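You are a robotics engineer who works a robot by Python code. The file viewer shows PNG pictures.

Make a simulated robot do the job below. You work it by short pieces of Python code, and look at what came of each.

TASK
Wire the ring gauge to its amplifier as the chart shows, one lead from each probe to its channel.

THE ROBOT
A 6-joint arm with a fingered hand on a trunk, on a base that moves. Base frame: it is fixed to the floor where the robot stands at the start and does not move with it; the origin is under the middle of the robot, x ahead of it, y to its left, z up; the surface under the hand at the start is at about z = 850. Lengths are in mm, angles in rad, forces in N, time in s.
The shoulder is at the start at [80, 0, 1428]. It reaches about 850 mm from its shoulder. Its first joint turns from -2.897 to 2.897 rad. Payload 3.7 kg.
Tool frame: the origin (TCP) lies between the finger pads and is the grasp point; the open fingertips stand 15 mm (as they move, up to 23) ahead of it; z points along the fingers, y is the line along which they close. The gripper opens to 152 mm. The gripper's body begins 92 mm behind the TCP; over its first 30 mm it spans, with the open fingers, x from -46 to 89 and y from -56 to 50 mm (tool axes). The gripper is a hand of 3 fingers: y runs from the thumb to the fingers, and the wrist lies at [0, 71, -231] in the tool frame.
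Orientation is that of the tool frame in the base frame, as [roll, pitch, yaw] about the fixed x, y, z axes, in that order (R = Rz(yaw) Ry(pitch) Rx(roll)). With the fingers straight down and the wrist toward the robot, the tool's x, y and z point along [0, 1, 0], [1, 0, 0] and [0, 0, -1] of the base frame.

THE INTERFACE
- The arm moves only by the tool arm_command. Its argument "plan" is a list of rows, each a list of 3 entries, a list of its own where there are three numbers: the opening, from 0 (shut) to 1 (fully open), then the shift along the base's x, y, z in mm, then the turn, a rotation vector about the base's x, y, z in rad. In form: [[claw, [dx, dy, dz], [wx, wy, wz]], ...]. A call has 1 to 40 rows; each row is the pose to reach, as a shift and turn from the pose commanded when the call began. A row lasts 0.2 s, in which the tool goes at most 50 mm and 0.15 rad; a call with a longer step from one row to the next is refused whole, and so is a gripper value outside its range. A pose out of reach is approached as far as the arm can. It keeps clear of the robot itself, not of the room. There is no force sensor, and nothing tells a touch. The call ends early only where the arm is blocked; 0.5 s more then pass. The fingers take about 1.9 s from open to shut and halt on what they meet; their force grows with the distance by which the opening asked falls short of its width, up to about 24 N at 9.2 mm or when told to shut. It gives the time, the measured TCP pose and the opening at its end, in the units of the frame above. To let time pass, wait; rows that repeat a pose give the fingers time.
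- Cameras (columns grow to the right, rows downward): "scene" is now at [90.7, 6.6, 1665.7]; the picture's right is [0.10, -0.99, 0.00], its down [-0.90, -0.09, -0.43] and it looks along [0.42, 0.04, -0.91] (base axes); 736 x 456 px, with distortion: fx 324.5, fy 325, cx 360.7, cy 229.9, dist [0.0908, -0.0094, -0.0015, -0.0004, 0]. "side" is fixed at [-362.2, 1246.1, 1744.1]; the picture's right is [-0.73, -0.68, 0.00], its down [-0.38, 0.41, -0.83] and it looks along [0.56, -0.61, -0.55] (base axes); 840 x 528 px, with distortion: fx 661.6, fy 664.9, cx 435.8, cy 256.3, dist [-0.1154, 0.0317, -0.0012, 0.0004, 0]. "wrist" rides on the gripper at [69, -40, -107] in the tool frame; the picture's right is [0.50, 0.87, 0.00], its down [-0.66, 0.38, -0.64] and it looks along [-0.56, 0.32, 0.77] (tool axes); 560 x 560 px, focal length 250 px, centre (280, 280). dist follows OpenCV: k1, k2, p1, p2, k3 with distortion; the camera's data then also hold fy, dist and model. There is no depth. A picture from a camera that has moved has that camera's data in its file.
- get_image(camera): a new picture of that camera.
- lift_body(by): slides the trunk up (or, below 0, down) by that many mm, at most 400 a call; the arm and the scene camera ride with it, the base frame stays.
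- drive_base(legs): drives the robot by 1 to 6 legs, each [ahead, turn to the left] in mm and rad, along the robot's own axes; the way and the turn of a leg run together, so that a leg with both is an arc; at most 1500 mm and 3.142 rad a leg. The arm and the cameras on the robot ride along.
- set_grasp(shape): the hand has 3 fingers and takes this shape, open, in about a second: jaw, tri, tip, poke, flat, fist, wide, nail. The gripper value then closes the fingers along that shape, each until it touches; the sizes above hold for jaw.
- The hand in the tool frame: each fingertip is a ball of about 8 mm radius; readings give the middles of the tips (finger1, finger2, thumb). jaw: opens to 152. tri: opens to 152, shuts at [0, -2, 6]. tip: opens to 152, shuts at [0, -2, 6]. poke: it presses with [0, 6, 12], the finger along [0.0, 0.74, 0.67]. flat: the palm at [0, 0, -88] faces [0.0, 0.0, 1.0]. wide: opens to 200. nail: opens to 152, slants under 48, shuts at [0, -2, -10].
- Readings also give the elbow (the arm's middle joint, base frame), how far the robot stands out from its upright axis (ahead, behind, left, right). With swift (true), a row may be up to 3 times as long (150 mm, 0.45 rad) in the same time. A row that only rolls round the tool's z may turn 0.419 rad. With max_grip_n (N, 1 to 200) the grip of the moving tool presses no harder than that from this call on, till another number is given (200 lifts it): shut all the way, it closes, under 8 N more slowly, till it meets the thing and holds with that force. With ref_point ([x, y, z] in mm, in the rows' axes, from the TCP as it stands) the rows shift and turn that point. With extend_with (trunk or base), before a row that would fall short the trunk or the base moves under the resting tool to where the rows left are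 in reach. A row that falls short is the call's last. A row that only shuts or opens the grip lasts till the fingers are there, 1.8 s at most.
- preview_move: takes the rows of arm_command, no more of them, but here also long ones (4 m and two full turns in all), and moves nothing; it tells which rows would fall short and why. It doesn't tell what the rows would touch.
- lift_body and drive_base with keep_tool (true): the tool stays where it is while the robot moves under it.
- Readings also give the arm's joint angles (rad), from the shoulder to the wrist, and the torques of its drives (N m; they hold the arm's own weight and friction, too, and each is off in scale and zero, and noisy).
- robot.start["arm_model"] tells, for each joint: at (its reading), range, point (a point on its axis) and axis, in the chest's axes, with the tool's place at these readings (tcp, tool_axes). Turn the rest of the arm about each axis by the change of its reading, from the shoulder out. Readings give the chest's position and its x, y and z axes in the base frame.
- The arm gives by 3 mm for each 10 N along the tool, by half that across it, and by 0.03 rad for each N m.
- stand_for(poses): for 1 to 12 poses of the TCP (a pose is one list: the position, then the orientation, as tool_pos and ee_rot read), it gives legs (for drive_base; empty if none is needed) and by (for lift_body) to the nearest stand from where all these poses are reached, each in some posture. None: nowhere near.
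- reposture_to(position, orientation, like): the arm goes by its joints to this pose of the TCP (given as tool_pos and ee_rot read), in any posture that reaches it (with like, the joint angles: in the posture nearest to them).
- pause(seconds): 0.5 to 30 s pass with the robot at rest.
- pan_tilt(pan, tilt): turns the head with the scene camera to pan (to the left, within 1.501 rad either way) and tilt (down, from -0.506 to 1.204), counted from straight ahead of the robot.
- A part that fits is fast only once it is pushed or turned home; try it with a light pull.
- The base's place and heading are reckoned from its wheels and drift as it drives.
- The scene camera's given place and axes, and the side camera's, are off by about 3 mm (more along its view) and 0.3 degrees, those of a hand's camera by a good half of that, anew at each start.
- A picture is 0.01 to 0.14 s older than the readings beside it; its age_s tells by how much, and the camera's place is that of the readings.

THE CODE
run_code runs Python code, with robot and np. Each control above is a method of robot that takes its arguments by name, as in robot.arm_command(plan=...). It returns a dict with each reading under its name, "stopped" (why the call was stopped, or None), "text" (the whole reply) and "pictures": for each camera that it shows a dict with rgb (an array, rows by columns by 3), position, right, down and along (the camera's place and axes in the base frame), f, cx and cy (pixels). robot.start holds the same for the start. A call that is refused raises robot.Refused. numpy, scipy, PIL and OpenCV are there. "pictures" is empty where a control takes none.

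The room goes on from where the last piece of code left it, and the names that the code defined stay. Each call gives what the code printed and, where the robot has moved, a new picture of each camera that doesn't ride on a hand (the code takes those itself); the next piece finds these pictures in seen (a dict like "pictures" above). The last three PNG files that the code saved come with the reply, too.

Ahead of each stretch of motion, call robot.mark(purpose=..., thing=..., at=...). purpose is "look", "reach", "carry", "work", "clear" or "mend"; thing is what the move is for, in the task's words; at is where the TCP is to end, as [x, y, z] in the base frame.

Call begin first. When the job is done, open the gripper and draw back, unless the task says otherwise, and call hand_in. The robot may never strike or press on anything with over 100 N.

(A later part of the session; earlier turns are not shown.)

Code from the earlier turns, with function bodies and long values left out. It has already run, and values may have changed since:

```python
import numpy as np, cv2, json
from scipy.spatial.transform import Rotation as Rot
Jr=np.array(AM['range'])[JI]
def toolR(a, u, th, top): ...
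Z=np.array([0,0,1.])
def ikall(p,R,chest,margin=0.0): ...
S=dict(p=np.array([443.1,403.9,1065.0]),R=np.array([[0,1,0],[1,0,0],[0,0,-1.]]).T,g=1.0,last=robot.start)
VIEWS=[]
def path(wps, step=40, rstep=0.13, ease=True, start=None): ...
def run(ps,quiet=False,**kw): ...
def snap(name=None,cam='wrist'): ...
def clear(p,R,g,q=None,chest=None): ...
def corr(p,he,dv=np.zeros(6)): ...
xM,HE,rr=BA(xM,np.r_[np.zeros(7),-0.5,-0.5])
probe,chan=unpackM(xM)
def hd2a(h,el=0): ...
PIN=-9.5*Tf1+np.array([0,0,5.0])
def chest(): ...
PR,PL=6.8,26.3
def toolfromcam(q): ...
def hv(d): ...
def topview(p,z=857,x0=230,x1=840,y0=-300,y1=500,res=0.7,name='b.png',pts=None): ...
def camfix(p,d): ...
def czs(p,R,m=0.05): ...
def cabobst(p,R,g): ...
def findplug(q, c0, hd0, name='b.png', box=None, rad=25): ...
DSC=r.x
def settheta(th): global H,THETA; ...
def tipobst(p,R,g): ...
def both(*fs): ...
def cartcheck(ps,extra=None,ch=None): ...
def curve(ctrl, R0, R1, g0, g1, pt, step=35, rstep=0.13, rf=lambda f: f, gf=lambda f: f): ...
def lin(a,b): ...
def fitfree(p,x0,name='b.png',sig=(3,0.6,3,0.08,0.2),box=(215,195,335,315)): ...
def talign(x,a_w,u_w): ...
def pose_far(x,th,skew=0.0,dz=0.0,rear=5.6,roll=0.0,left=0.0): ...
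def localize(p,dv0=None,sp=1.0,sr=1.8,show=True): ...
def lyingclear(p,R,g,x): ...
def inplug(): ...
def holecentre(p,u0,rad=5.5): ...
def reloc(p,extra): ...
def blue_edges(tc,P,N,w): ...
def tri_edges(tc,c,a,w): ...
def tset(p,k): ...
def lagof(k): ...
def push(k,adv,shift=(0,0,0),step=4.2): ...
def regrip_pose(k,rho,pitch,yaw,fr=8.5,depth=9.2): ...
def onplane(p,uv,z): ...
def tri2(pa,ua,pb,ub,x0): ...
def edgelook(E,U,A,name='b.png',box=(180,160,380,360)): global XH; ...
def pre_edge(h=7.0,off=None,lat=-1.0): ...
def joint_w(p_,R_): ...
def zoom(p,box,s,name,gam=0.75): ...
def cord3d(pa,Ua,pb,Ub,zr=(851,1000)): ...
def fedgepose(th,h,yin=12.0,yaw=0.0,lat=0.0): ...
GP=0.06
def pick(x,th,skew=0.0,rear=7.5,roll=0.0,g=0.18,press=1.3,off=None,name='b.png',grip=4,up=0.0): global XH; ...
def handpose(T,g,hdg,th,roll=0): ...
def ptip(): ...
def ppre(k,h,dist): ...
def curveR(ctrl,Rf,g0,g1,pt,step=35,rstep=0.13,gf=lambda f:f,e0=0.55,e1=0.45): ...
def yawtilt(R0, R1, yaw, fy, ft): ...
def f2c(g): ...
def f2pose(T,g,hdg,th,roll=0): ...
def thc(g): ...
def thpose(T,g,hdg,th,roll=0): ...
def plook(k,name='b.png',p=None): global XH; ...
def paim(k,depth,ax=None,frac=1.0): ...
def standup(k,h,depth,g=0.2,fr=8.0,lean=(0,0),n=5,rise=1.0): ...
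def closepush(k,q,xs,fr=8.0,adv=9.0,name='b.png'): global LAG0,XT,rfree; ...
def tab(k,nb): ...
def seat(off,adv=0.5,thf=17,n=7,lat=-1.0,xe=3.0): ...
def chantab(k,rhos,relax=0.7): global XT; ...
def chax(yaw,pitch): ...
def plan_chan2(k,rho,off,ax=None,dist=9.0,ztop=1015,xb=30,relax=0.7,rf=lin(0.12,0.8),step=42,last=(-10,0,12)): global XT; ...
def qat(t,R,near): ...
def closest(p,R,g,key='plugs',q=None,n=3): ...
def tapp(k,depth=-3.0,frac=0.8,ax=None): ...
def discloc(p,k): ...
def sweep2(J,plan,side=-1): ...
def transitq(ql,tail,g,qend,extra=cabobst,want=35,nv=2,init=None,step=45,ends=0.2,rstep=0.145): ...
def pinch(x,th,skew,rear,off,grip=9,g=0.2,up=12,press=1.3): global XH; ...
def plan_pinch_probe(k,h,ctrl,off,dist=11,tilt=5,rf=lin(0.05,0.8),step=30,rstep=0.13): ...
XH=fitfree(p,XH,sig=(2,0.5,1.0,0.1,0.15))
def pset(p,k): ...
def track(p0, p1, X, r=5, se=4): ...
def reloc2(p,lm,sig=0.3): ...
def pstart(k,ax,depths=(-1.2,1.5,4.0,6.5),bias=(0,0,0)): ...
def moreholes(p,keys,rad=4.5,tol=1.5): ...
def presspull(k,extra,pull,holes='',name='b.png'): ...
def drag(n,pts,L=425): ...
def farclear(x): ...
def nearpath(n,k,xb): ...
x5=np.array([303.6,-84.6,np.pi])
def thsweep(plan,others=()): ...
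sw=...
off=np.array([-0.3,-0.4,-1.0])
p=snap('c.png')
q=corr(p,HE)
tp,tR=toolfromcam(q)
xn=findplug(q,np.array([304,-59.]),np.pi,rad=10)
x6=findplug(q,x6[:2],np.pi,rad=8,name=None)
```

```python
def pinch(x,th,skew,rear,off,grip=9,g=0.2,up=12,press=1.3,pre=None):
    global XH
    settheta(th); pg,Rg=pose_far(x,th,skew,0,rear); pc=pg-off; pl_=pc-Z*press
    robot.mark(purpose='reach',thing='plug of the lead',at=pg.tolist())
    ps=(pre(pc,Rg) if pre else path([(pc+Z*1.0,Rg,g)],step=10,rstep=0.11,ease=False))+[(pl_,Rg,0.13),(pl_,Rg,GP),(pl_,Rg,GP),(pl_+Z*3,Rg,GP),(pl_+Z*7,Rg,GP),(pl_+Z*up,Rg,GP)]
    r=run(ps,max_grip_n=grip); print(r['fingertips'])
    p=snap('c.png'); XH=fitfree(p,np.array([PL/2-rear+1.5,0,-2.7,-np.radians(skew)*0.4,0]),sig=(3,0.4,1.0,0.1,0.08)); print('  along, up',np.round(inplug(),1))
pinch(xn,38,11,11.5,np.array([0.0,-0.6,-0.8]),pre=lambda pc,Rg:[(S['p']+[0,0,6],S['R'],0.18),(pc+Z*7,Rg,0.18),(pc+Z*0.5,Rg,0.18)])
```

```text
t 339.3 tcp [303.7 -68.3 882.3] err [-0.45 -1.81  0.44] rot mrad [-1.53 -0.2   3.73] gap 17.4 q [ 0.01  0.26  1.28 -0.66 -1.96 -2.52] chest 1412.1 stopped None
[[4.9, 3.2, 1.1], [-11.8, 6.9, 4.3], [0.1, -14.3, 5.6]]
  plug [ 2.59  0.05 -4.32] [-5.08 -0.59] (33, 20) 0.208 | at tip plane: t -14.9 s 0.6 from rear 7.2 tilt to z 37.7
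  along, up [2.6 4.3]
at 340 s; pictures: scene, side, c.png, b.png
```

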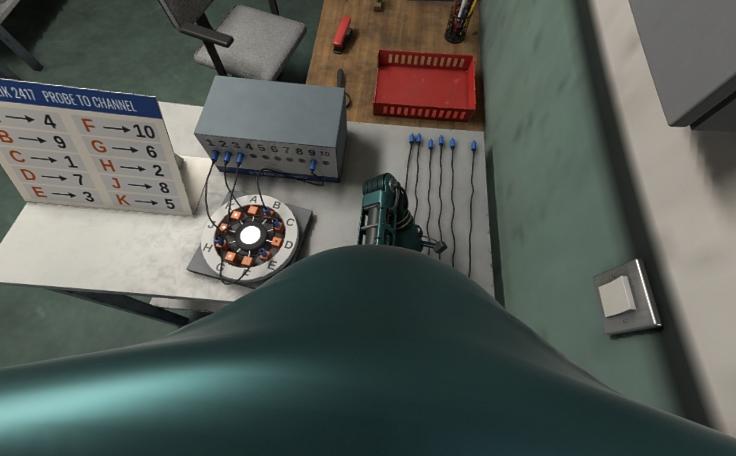

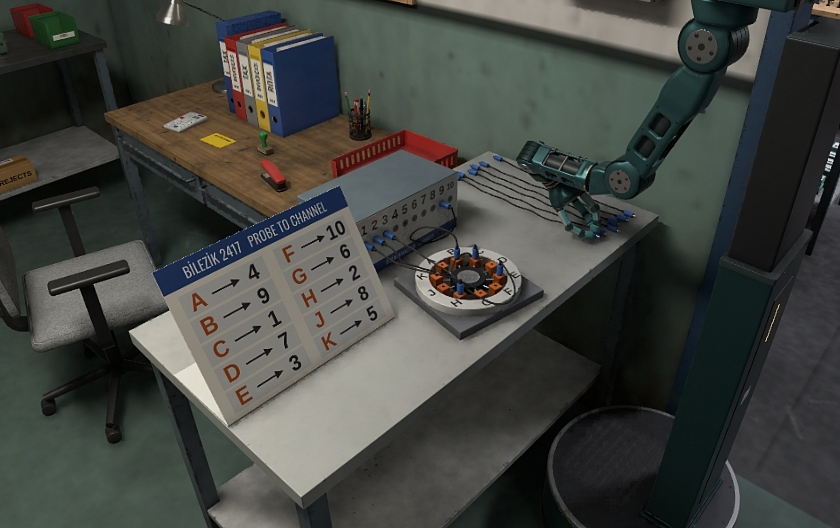

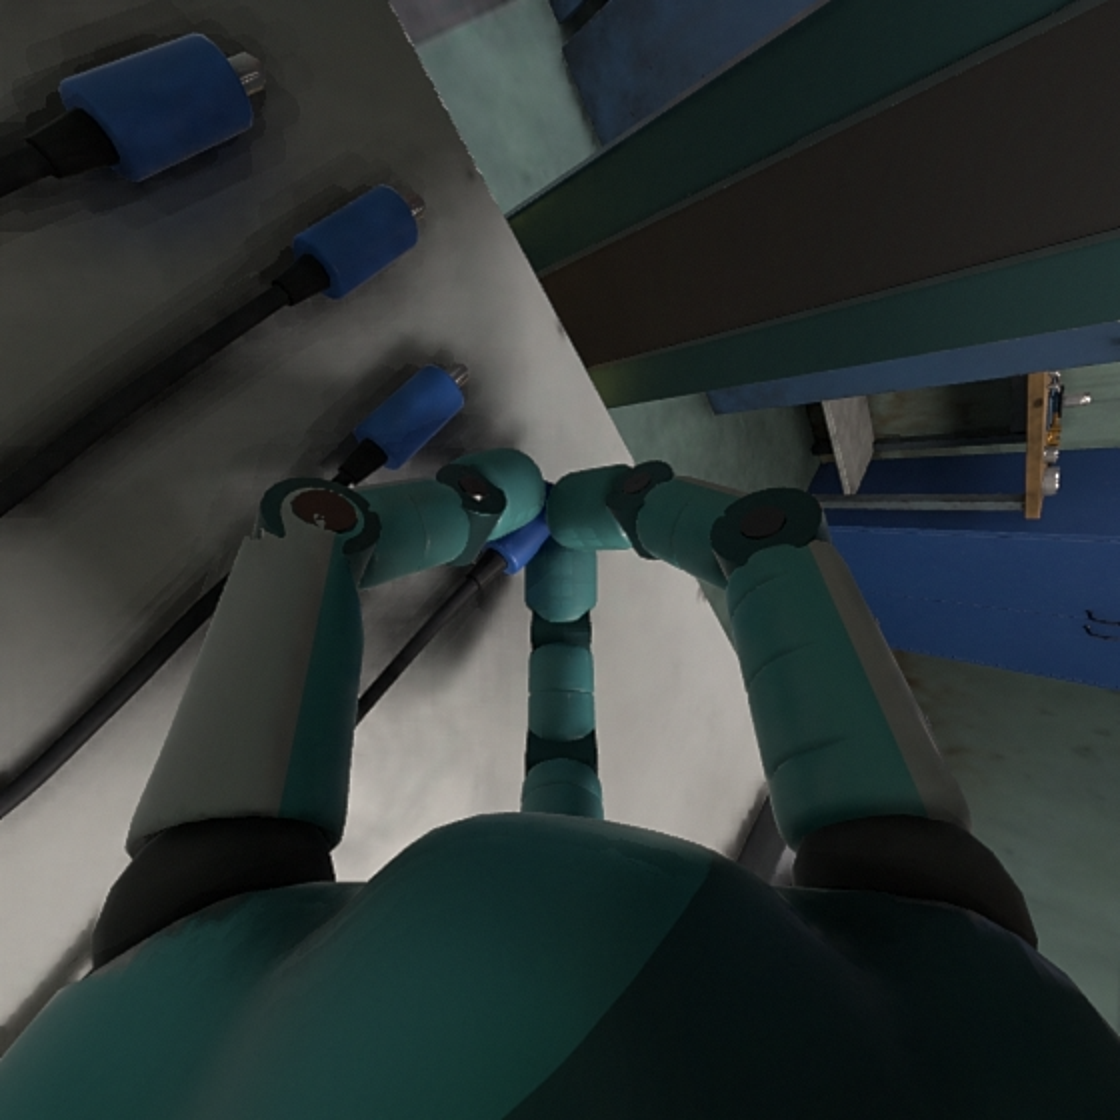

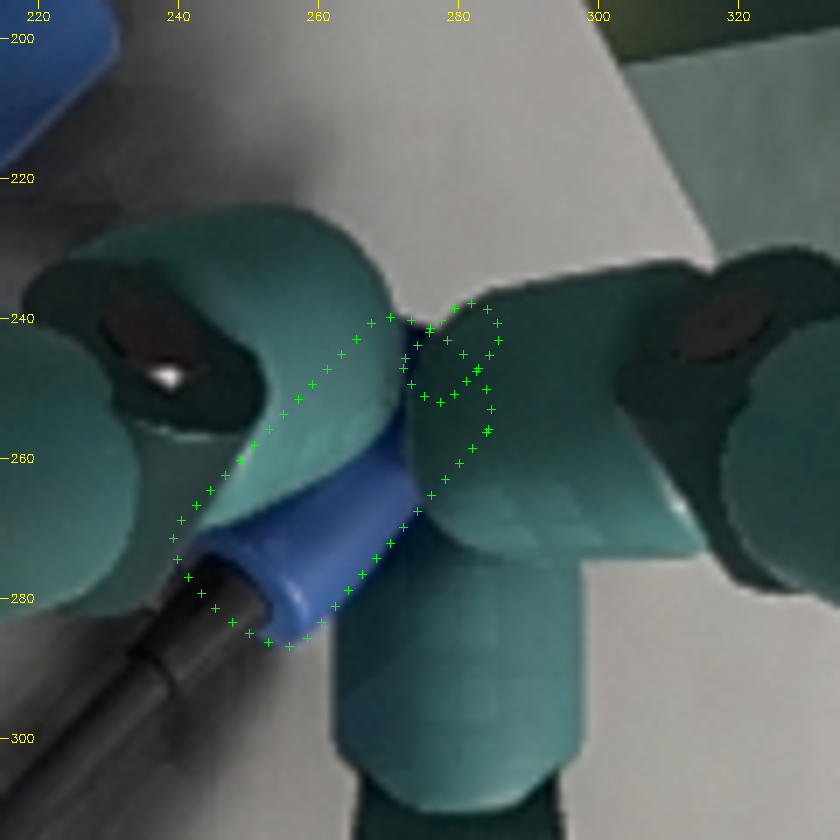

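```python
XH=np.array([2.6,0.05,-3.9,np.radians(-5),np.radians(-0.5)])
for h in (200,212,225):
    pk,Rk=ppre('A',h,-4.5); R1=talign(np.array([0,0,8,0,0.]),-Z,hv(h)); print(h,{a:round(b) for a,b in clear(pk,Rk,GP).items() if b<30},{a:round(b) for a,b in clear(probe['A']+Z*27,R1,0.2).items() if b<30},np.round(ikall(pk,Rk,chest()),2),np.round(ikall(probe['A']+Z*27,R1,chest()),2))
off=np.array([-0.4,-1.2,0.2])
PS=plan_pinch_probe('A',212,lambda a,b:[a+[-25,30,25],np.array([275,100,930.]),np.array([350,240,1050.]),b+[-15,-10,70]],off,tilt=8,rf=lin(0.03,0.85),step=34)
```

```text
200 {'gauge': -5, 'plugs': 4} {'gauge': 12, 'plugs': 20} [[-1.07  0.29  1.32 -1.2  -1.49 -1.1 ]] [[-0.84  0.64  1.04 -0.7  -1.63 -1.67]]
212 {'gauge': -5, 'plugs': 6} {'gauge': 12, 'plugs': 15} [[-1.01  0.17  1.48 -1.15 -1.27 -1.25]] [[-0.83  0.58  1.15 -0.67 -1.54 -1.86]]
225 {'gauge': -5, 'plugs': 10} {'gauge': 12, 'plugs': 9} [[-0.92  0.08  1.6  -1.04 -0.99 -1.44]] [[-0.82  0.53  1.24 -0.61 -1.43 -2.08]]
no ik at row 1 [290.6  -35.41 899.43]
no ik at row 2 [287.53  -6.96 912.01]
no ik at row 3 [288.47  24.15 925.54]
no ik at row 4 [292.73  55.06 938.87]
no ik at row 5 [299.76  85.65 951.78]
no ik at row 6 [309.29 115.87 963.95]
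no ik at row 7 [321.21 145.68 974.96]
no ik at row 8 [335.46 175.03 984.29]
joint step 9 0.8577354816120174
rows 16 min clearance {'table': (19, 0), 'gauge': (14, 15), 'plugs': (16, 15), 'tip': (16, 15)}
  path (297, -57, 888) (287, -6, 912) (292, 55, 938) (309, 115, 963) (335, 175, 984) (370, 231, 994) (413, 281, 985) (451, 314, 945)
  q range [-1.01  0.15  1.42 -1.03 -2.   -2.53] [-0.02  0.25  2.1  -0.65 -1.36 -1.48]
   tip [28, 36, 46, 58, 69, 81, 92, 91, 75, 61, 49, 43, 41, 27, 29, 16]
   gauge [99, 99, 99, 99, 99, 99, 93, 79, 75, 79, 80, 77, 68, 52, 27, 13]
   plugs [99, 99, 99, 99, 99, 99, 99, 93, 75, 60, 57, 52, 44, 33, 18, 16]
   [-2.   -2.   -2.   -2.   -2.   -2.   -2.   -2.   -2.   -1.99 -1.9  -1.77 -1.61 -1.47 -1.4  -1.36] [-2.53 -2.53 -2.53 -2.53 -2.53 -2.53 -2.53 -2.53 -2.53 -2.02 -1.95 -1.86 -1.74 -1.62 -1.53 -1.48]
at 340 s; pictures: none, as the robot has not moved
```

```python
def ppose(k,h,dist=11,tilt=5):
    tip,a=ptip(); pk,Rk=ppre(k,h,dist); dR=Rot.from_rotvec(np.cross(-Z,hv(h))*np.radians(tilt)).as_matrix(); t1=pk+Rk@tip; Rk=dR@Rk; return t1-Rk@tip,Rk
def showcarry(ps,Q):
    tip,a=ptip()
    for (p,R,g),q in zip(ps,Q):
        aw=R@a; print('  ',np.round(p+R@PIN).astype(int),'down %d'%np.degrees(np.arcsin(-aw[2])),'f1 hd %d'%(np.degrees(np.arctan2(*(R@hv(30))[[1,0]]))%360),'q5 %.2f'%q[4],'tip',int(tipobst(p,R,g)['tip']))
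S['p']=S['p']+off; off=np.zeros(3)
pk,Rk=ppose('A',220,11,8)
ps,Q=transitq([],[(pk+Z*35+[-6,-8,0],Rk),(pk,Rk)],GP,[-0.95,0.1,1.6,-1.0,-1.1,-1.4],extra=both(cabobst,tipobst),want=30,nv=2,step=34,rstep=0.125); showcarry(ps,Q)
```

```text
rows 17 min clearance {'table': (16, 0), 'gauge': (14, 16), 'plugs': (13, 16), 'cab': (-51, 16), 'tip': (16, 16)}
  path (317, -60, 886) (359, -28, 907) (393, 12, 930) (416, 63, 955) (425, 119, 983) (432, 178, 1003) (444, 242, 998) (449, 302, 974) (456, 316, 931)
  q range [-0.94  0.18  1.34 -0.96 -1.95 -2.52] [-0.02  0.26  2.01 -0.66 -1.22 -1.6 ]
   every row is in reach
   [320 -60 876] down 3 f1 hd 182 q5 -1.95 tip 24
   [343 -45 886] down 9 f1 hd 184 q5 -1.95 tip 32
   [364 -28 897] down 15 f1 hd 187 q5 -1.94 tip 41
   [383  -9 909] down 21 f1 hd 189 q5 -1.92 tip 51
   [400  13 922] down 28 f1 hd 192 q5 -1.90 tip 61
   [414  38 935] down 34 f1 hd 194 q5 -1.88 tip 72
   [424  66 949] down 40 f1 hd 197 q5 -1.86 tip 84
   [431  95 963] down 46 f1 hd 200 q5 -1.84 tip 97
   [435 123 978] down 52 f1 hd 203 q5 -1.81 tip 106
   [438 151 993] down 58 f1 hd 205 q5 -1.77 tip 96
   [ 442  183 1001] down 64 f1 hd 207 q5 -1.72 tip 80
   [ 449  215 1001] down 69 f1 hd 210 q5 -1.64 tip 58
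   [453 248 998] down 74 f1 hd 213 q5 -1.55 tip 45
   [456 280 990] down 77 f1 hd 217 q5 -1.45 tip 31
   [458 308 975] down 81 f1 hd 219 q5 -1.34 tip 27
   [463 322 946] down 82 f1 hd 219 q5 -1.25 tip 30
   [465 323 932] down 82 f1 hd 220 q5 -1.22 tip 16
at 340 s; pictures: scene, side
```

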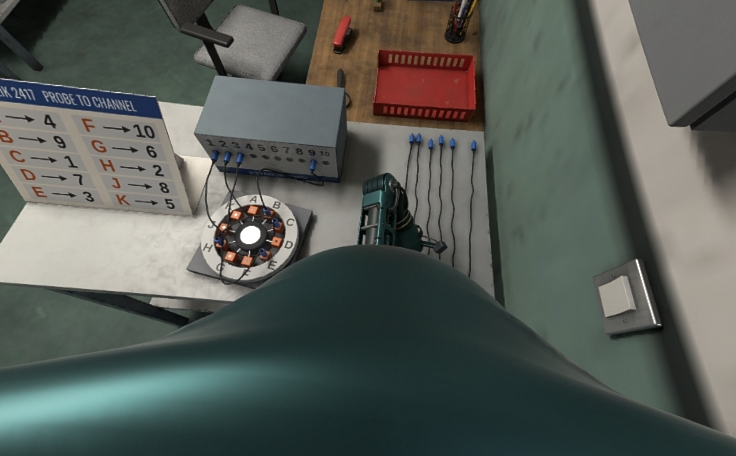

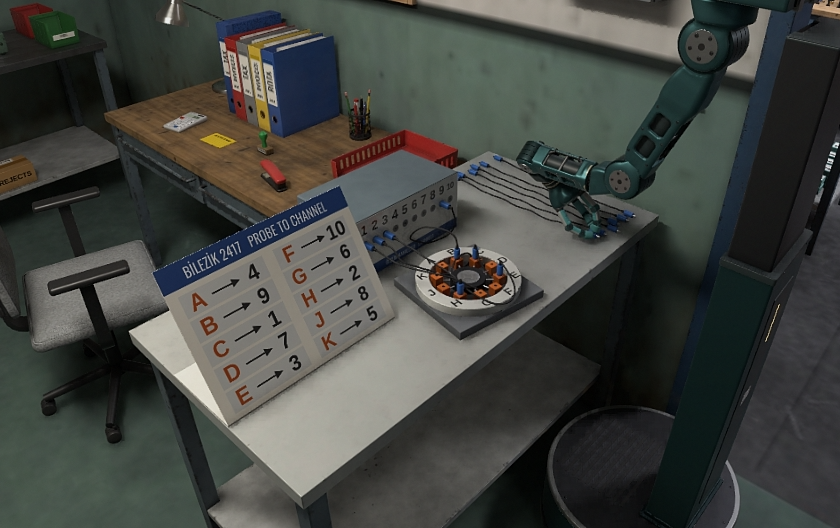

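```python
def Rhp(h,down): 
    a=hd2a(np.radians(h),-np.radians(down)); u=hd2a(np.radians(h),np.radians(90-down)); return toolR(a,u,THETA,'f1')
def q5at(P,h,down,cz=None):
    R=Rhp(h,down); ch=chest() if cz is None else np.array([0,0,cz]); old=Jr[4,0]; Jr[4,0]=-3; s=ikall(np.array(P,float)-R@PIN,R,ch); Jr[4,0]=old
    return min([q[4] for q in s if q[4]<0 and q[2]>0.3],default=np.nan)
for P in [(300,-30,880),(300,40,895),(310,110,920),(335,170,955),(380,230,990)]:
    print(P)
    for h in (180,195,210,225): print('   ',h,[round(float(q5at(P,h,d)),2) for d in (0,15,30,45,60,75,90)])
```

```text
(300, -30, 880)
    180 [-2.06, -2.0, -1.88, -1.68, -1.42, -1.19, -1.26]
    195 [-1.98, -1.91, -1.76, -1.52, -1.17, -0.7, nan]
    210 [-1.9, -1.81, -1.64, -1.37, -0.99, nan, -0.96]
    225 [-1.81, -1.7, -1.52, -1.25, nan, -1.01, -1.28]
(300, 40, 895)
    180 [-2.19, -2.15, -2.06, -1.91, -1.76, -1.68, -1.8]
    195 [-2.12, -2.06, -1.95, -1.76, -1.52, -1.31, -1.4]
    210 [-2.04, -1.97, -1.83, -1.61, -1.27, -0.84, -0.29]
    225 [-1.96, -1.87, -1.72, -1.46, -1.07, -0.67, -0.87]
(310, 110, 920)
    180 [-2.3, -2.29, -2.22, -2.12, -2.0, -1.93, -1.96]
    195 [-2.22, -2.2, -2.11, -1.98, -1.8, -1.66, -1.67]
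    210 [-2.14, -2.11, -2.0, -1.83, -1.59, -1.32, -1.2]
    225 [-2.06, -2.01, -1.89, -1.69, -1.37, -0.95, -0.45]
(335, 170, 955)
    180 [-2.35, -2.37, -2.33, -2.24, -2.13, -2.04, -2.0]
    195 [-2.27, -2.28, -2.22, -2.11, -1.96, -1.81, -1.73]
    210 [-2.19, -2.18, -2.11, -1.98, -1.78, -1.54, -1.36]
    225 [-2.11, -2.09, -2.0, -1.85, -1.6, -1.26, -0.88]
(380, 230, 990)
    180 [-2.22, -2.34, -2.33, -2.27, -2.17, -2.05, -1.96]
    195 [-2.11, -2.24, -2.23, -2.14, -2.01, -1.85, -1.72]
    210 [-2.05, -2.15, -2.12, -2.02, -1.86, -1.64, -1.42]
    225 [-2.01, -2.06, -2.02, -1.91, -1.72, -1.43, -1.09]
at 340 s; pictures: none, as the robot has not moved
```

```python
def plan_near(k,h,ctrl,dist=11,tilt=8,rf=lambda f:min(1,f/0.85)**0.65,step=34,rstep=0.12):
    pk,Rk=ppose(k,h,dist,tilt); p0,R0=S['p'].copy(),S['R'].copy(); pin0=p0+R0@PIN; pin1=pk+Rk@PIN
    ps=curve([pin0]+ctrl(pin0,pin1)+[pin1],R0,Rk,GP,GP,PIN,step=step,rstep=rstep,rf=rf)
    Q=cartcheck(ps,tipobst); showcarry(ps,Q); return ps
PS=plan_near('A',220,lambda a,b:[a+[-15,35,30],np.array([280,90,915.]),np.array([350,230,1050.]),b+[-15,-12,75]],rf=lambda f:min(1,f/0.8)**0.7)
```

```text
rows 19 min clearance {'table': (13, 0), 'gauge': (14, 18), 'plugs': (13, 18), 'tip': (16, 18)}
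  path (302, -66, 883) (296, -51, 891) (291, -19, 905) (293, 31, 925) (306, 90, 950) (328, 147, 972) (358, 202, 988) (395, 255, 992) (436, 299, 969) (456, 316, 931)
  q range [-0.97 -0.17  1.4  -0.96 -1.95 -2.57] [ 0.01  0.22  2.32 -0.54 -1.22 -1.6 ]
   [305 -66 873] down 3 f1 hd 182 q5 -1.95 tip 21
   [303 -60 877] down 9 f1 hd 186 q5 -1.94 tip 23
   [301 -51 882] down 15 f1 hd 189 q5 -1.92 tip 26
   [299 -36 889] down 21 f1 hd 192 q5 -1.90 tip 30
   [297 -17 897] down 27 f1 hd 195 q5 -1.88 tip 36
   [298   6 907] down 33 f1 hd 197 q5 -1.87 tip 44
   [301  35 919] down 39 f1 hd 199 q5 -1.86 tip 55
   [307  65 932] down 44 f1 hd 202 q5 -1.85 tip 66
   [315  95 945] down 49 f1 hd 204 q5 -1.85 tip 78
   [325 124 958] down 54 f1 hd 206 q5 -1.84 tip 89
   [337 152 969] down 59 f1 hd 207 q5 -1.82 tip 82
   [351 181 979] down 63 f1 hd 209 q5 -1.78 tip 70
   [367 208 987] down 68 f1 hd 212 q5 -1.72 tip 61
   [385 236 991] down 72 f1 hd 214 q5 -1.64 tip 53
   [405 262 992] down 77 f1 hd 217 q5 -1.53 tip 39
   [425 286 985] down 81 f1 hd 220 q5 -1.39 tip 38
   [446 306 970] down 81 f1 hd 220 q5 -1.34 tip 25
   [461 320 946] down 81 f1 hd 220 q5 -1.26 tip 29
   [465 323 932] down 81 f1 hd 220 q5 -1.22 tip 16
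at 340 s; pictures: none, as the robot has not moved
```

```python
robot.mark(purpose='carry',thing='plug of lead A-4 to probe A',at=PS[-1][0].tolist())
r=run(PS[:9],max_grip_n=8); print(r['fingertips'])
p=snap('c.png'); XH=fitfree(p,XH,sig=(2,0.5,1.0,0.1,0.15)); print(np.round(inplug(),1))
```

```text
t 341.8 tcp [306.5  92.7 949.4] err [ 0.02  2.17 -1.04] rot mrad [-0.31  0.24  5.1 ] gap 14.3 q [-0.61 -0.16  2.31 -0.62 -1.84 -2.18] chest 1413.8 stopped None
[[3.0, 2.3, 0.5], [-11.1, 6.8, 4.9], [0.1, -14.3, 5.6]]
  plug [ 2.92  0.3  -4.82] [-4.99  1.33] (28, 22) 0.123 | at tip plane: t -15.8 s 0.9 from rear 6.3 tilt to z 39.6
[2.8 4.9]
at 342 s; pictures: scene, side, c.png, b.png
```

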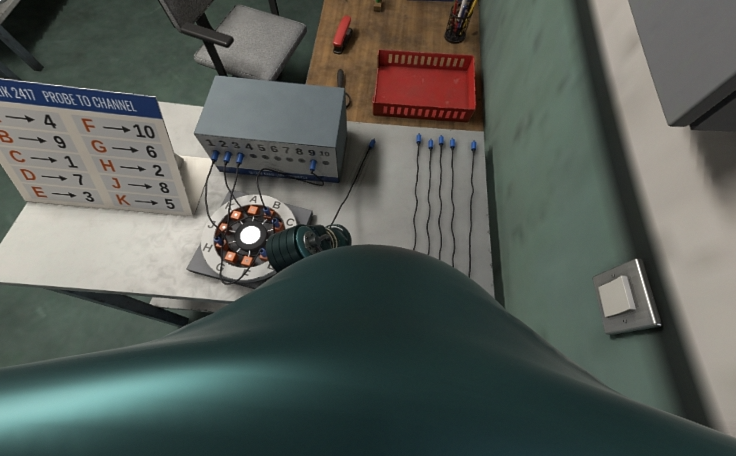

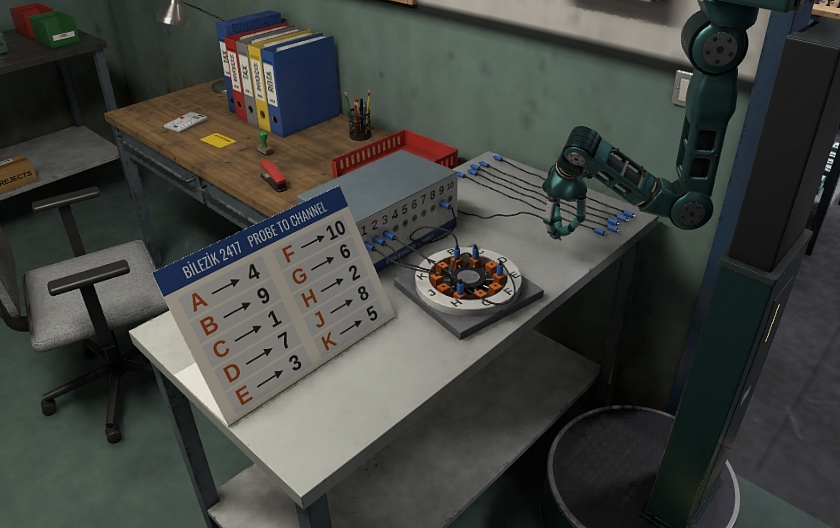

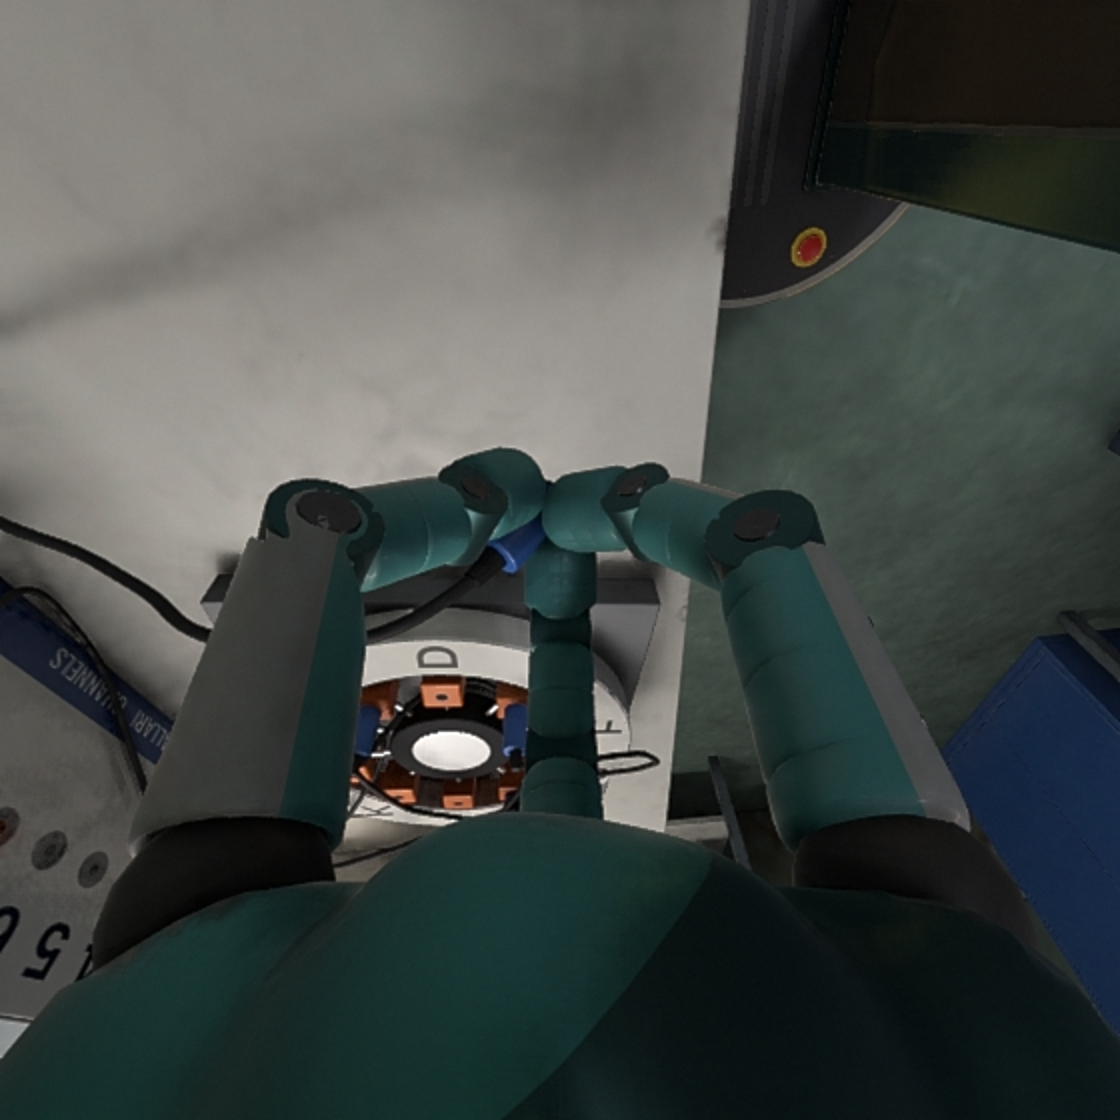

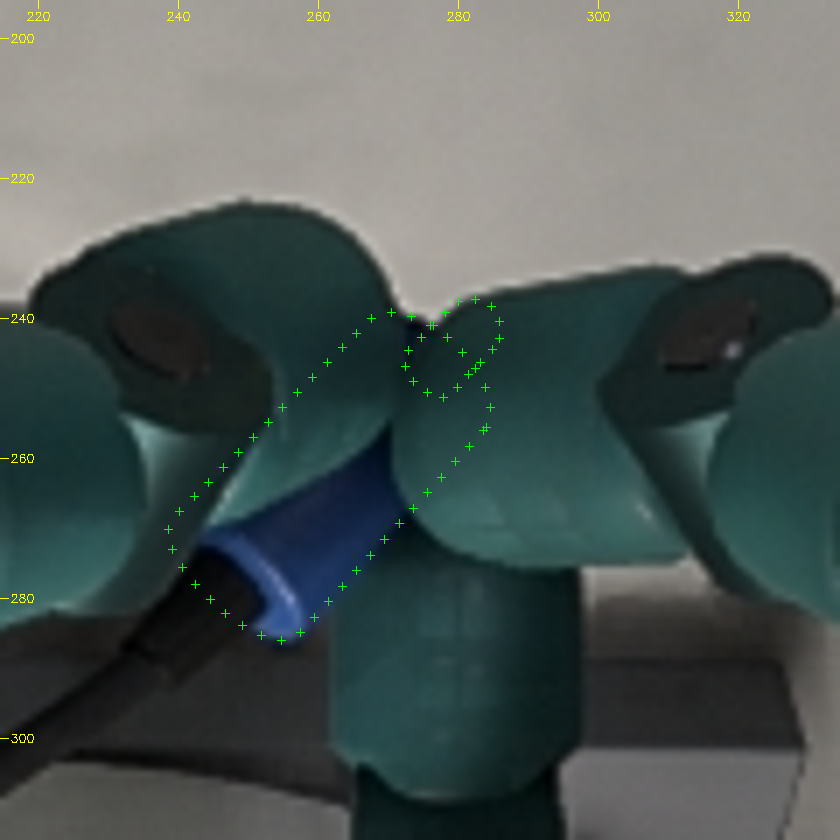

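```python
r=run(PS[9:14],max_grip_n=6); print(r['fingertips'])
p=snap('c.png'); XH=fitfree(p,XH,sig=(2,0.5,1.0,0.1,0.15)); print(np.round(inplug(),1))
```

```text
t 345.8 tcp [377.6 233.1 992.9] err [1.42 3.42 0.18] rot mrad [-1.05  1.84 -3.06] gap 9.3 q [-0.95  0.03  2.15 -0.84 -1.64 -1.94] chest 1412.5 stopped None
[[8.5, 4.9, 5.0], [-10.5, 6.3, 4.8], [0.6, -11.3, 5.3]]
  plug [ 1.83 -0.15 -1.47] [-2.35  1.53] (0, 10) 0.069 | at tip plane: t -11.5 s -0.0 from rear 10.1 tilt to z 39.6
[1.8 1.5]
at 346 s; pictures: scene, side, c.png, b.png
```

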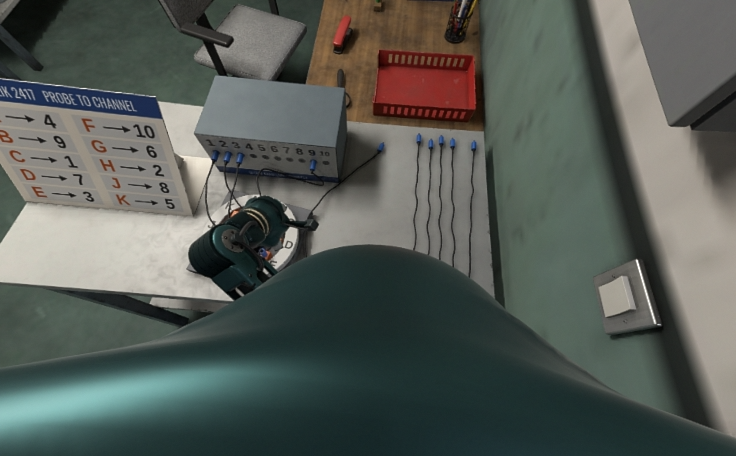

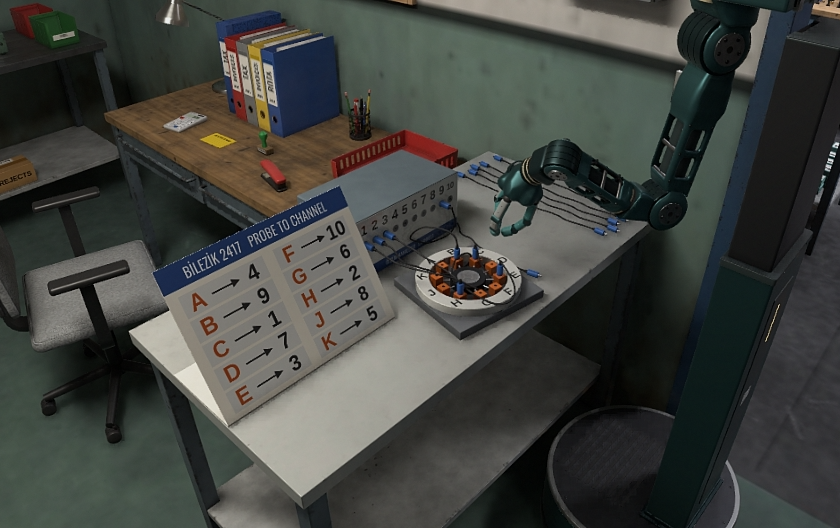

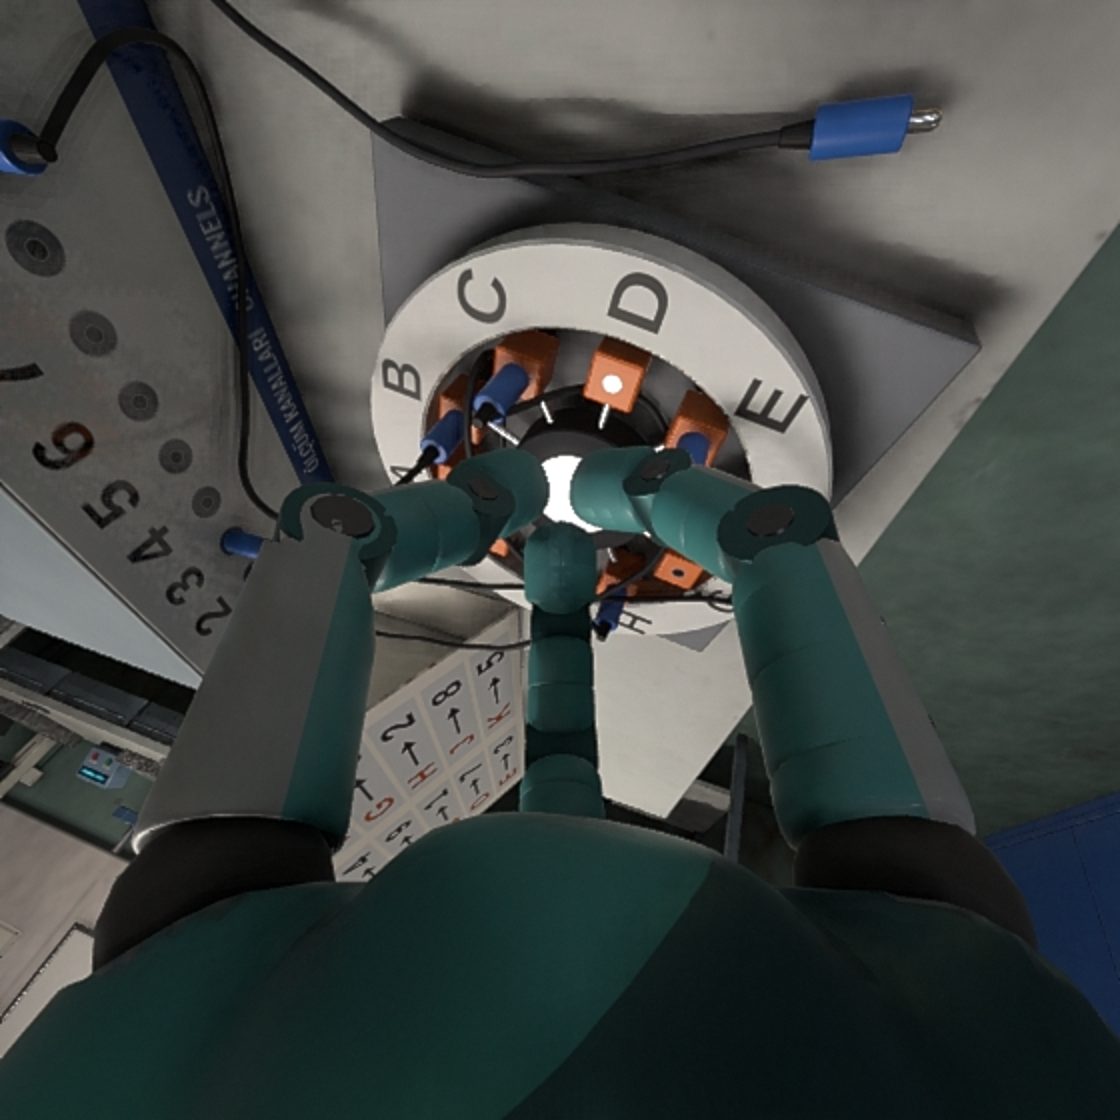

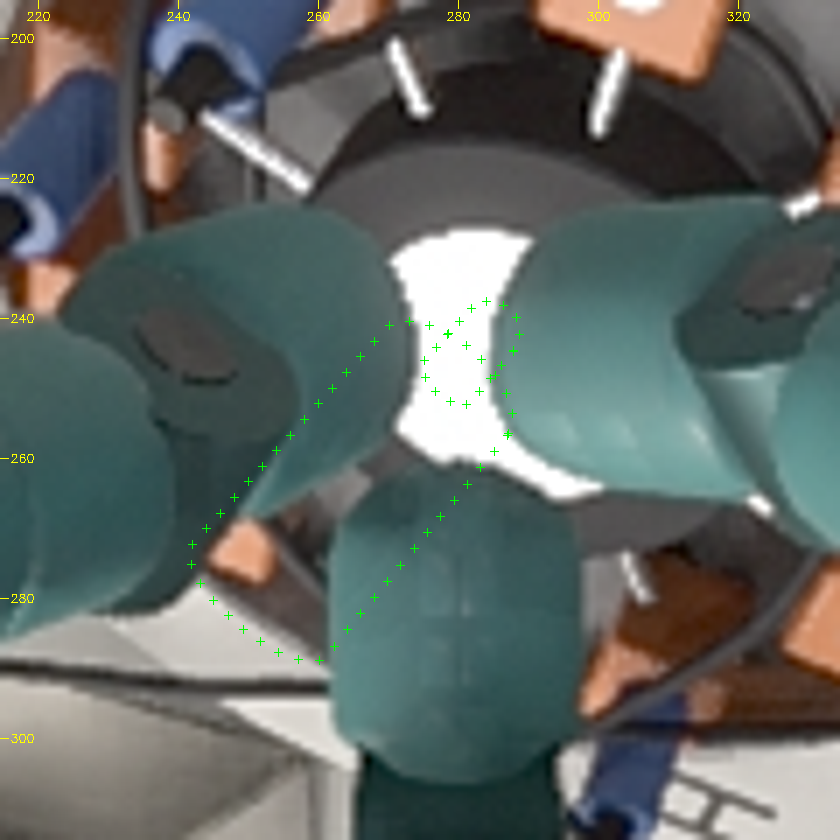

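```python
p=VIEWS[-1]; q=localize(p)
c0=onplane(q,(862/2,127/2),857); t0=onplane(q,(930/2,120/2),857); print(c0,t0)
xn=findplug(q,c0,np.arctan2(*(t0-c0)[[1,0]]),rad=6)
for uv in [(780,137),(700,152),(600,167),(500,171),(430,155),(380,128),(300,65),(230,10)]: print(onplane(q,np.array(uv)/2,853).round(),onplane(q,np.array(uv)/2,868).round())
sc=camfix(snap(cam='scene'),DSC); topview(sc,z=857,x0=400,x1=840,y0=-300,y1=260,res=0.5,name='a.png')
for th in (35,):
  for sk in (0,8):
    pg,Rg=pose_far(xn,th,sk,0,11.5); print(czs(pg,Rg,0.02),np.round(ikall(pg,Rg,chest()),2),{k:round(v) for k,v in clear(pg,Rg,0.19).items() if v<40})
```

```text
loc ['D', 4, 5, 6, 7] dv [ 0.55  0.55  0.89  0.61 -0.51 -1.15] maxres 0.17
[322.13 163.08 857.  ] [303.98 159.96 857.  ]
  plug [323.55 163.46] hd -169.7 (111, 34) 0.135 | free fit [323.34 163.39 857.27] [-169.18    4.1 ] sd z 0.7
[346. 168. 853.] [346. 166. 868.]
[371. 174. 853.] [370. 172. 868.]
[407. 182. 853.] [403. 179. 868.]
[449. 188. 853.] [442. 184. 868.]
[479. 185. 853.] [471. 182. 868.]
[501. 179. 853.] [491. 176. 868.]
[532. 162. 853.] [520. 160. 868.]
[558. 149. 853.] [544. 148. 868.]
(1400, 1410) [] {'table': -3, 'gauge': -27, 'plugs': 20}
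(1390, 1410) [] {'table': -3, 'gauge': -29, 'plugs': 14}
at 347 s; pictures: b.png, a.png
```

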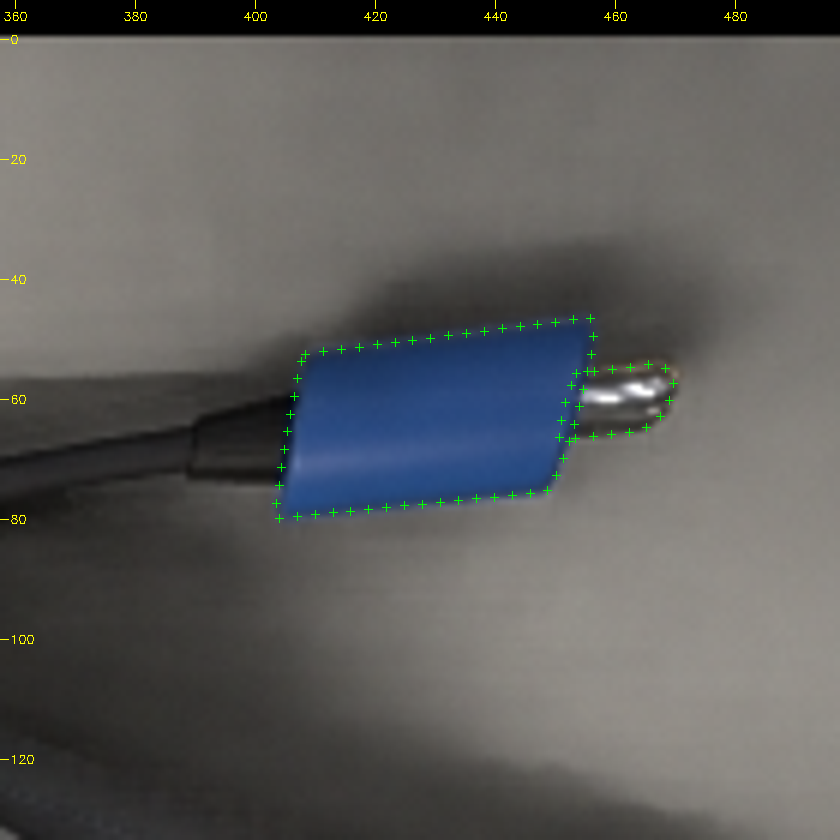

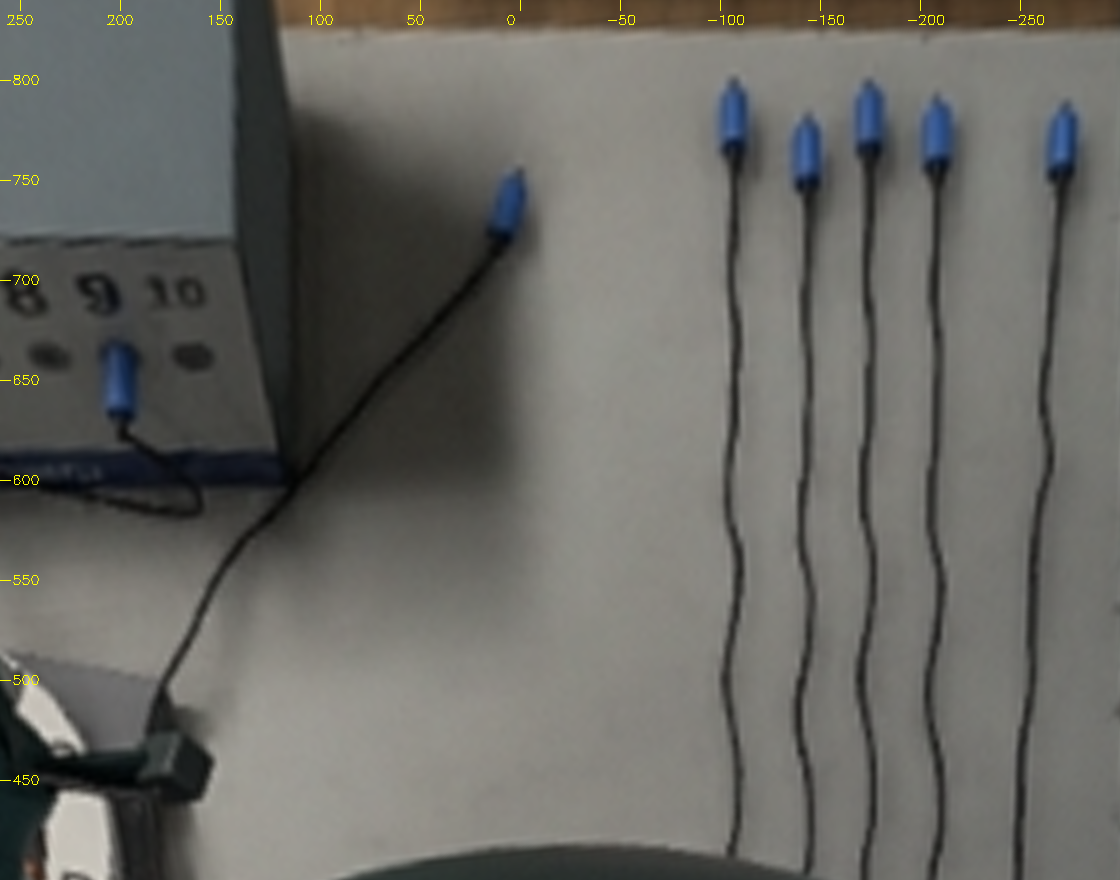

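```python
def fsweep(plan,others=()):
    out=[]
    for T,g,hd,th,roll in plan:
        p_,R_,g_=f2pose(T,g,hd,th,roll); out.append((p_,R_,g_))
        print(T,'thumb',(p_+R_@thc(g)).round(),{k:round(float(v),1) for k,v in clear(p_,R_,g).items() if v<25},[round(float(lyingclear(p_,R_,g,o)),1) for o in others],np.round(ikall(p_,R_,chest()),2)[:1,3:])
    return out
sw=fsweep([((319,184,895),0.2,245,72,14),((319,183,876),0.2,245,72,14),((319,182,865),0.2,245,72,14),((321,165,864),0.22,240,66,13),((323,146,863.5),0.24,232,57,10),((325,127,863),0.24,223,47,5),((326,112,863),0.22,215,39,1),((327,106,863),0.21,212,36,0)],(xn,))
```

```text
(319, 184, 895) thumb [358. 166. 906.] {'gauge': 15.6} [26.1] [[-0.81 -1.61 -2.49]]
(319, 183, 876) thumb [358. 165. 887.] {'table': 15.2, 'gauge': 9.0} [10.3] [[-0.81 -1.56 -2.44]]
(319, 182, 865) thumb [358. 164. 876.] {'table': 4.2, 'gauge': 1.3} [3.4] [[-0.81 -1.53 -2.41]]
(321, 165, 864) thumb [361. 142. 875.] {'table': 3.2, 'gauge': 7.9} [-10.0] [[-0.81 -1.62 -2.44]]
(323, 146, 863.5) thumb [362. 116. 872.] {'table': 2.7, 'gauge': 13.4} [-4.9] [[-0.79 -1.75 -2.46]]
(325, 127, 863) thumb [359.  91. 867.] {'table': 2.2, 'gauge': 15.8} [3.2] [[-0.72 -1.85 -2.47]]
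(326, 112, 863) thumb [353.  73. 864.] {'table': 2.2} [10.9] [[-0.65 -1.88 -2.46]]
(327, 106, 863) thumb [351.  67. 863.] {'table': 2.2} [15.1] [[-0.63 -1.88 -2.44]]
at 347 s; pictures: none, as the robot has not moved
```

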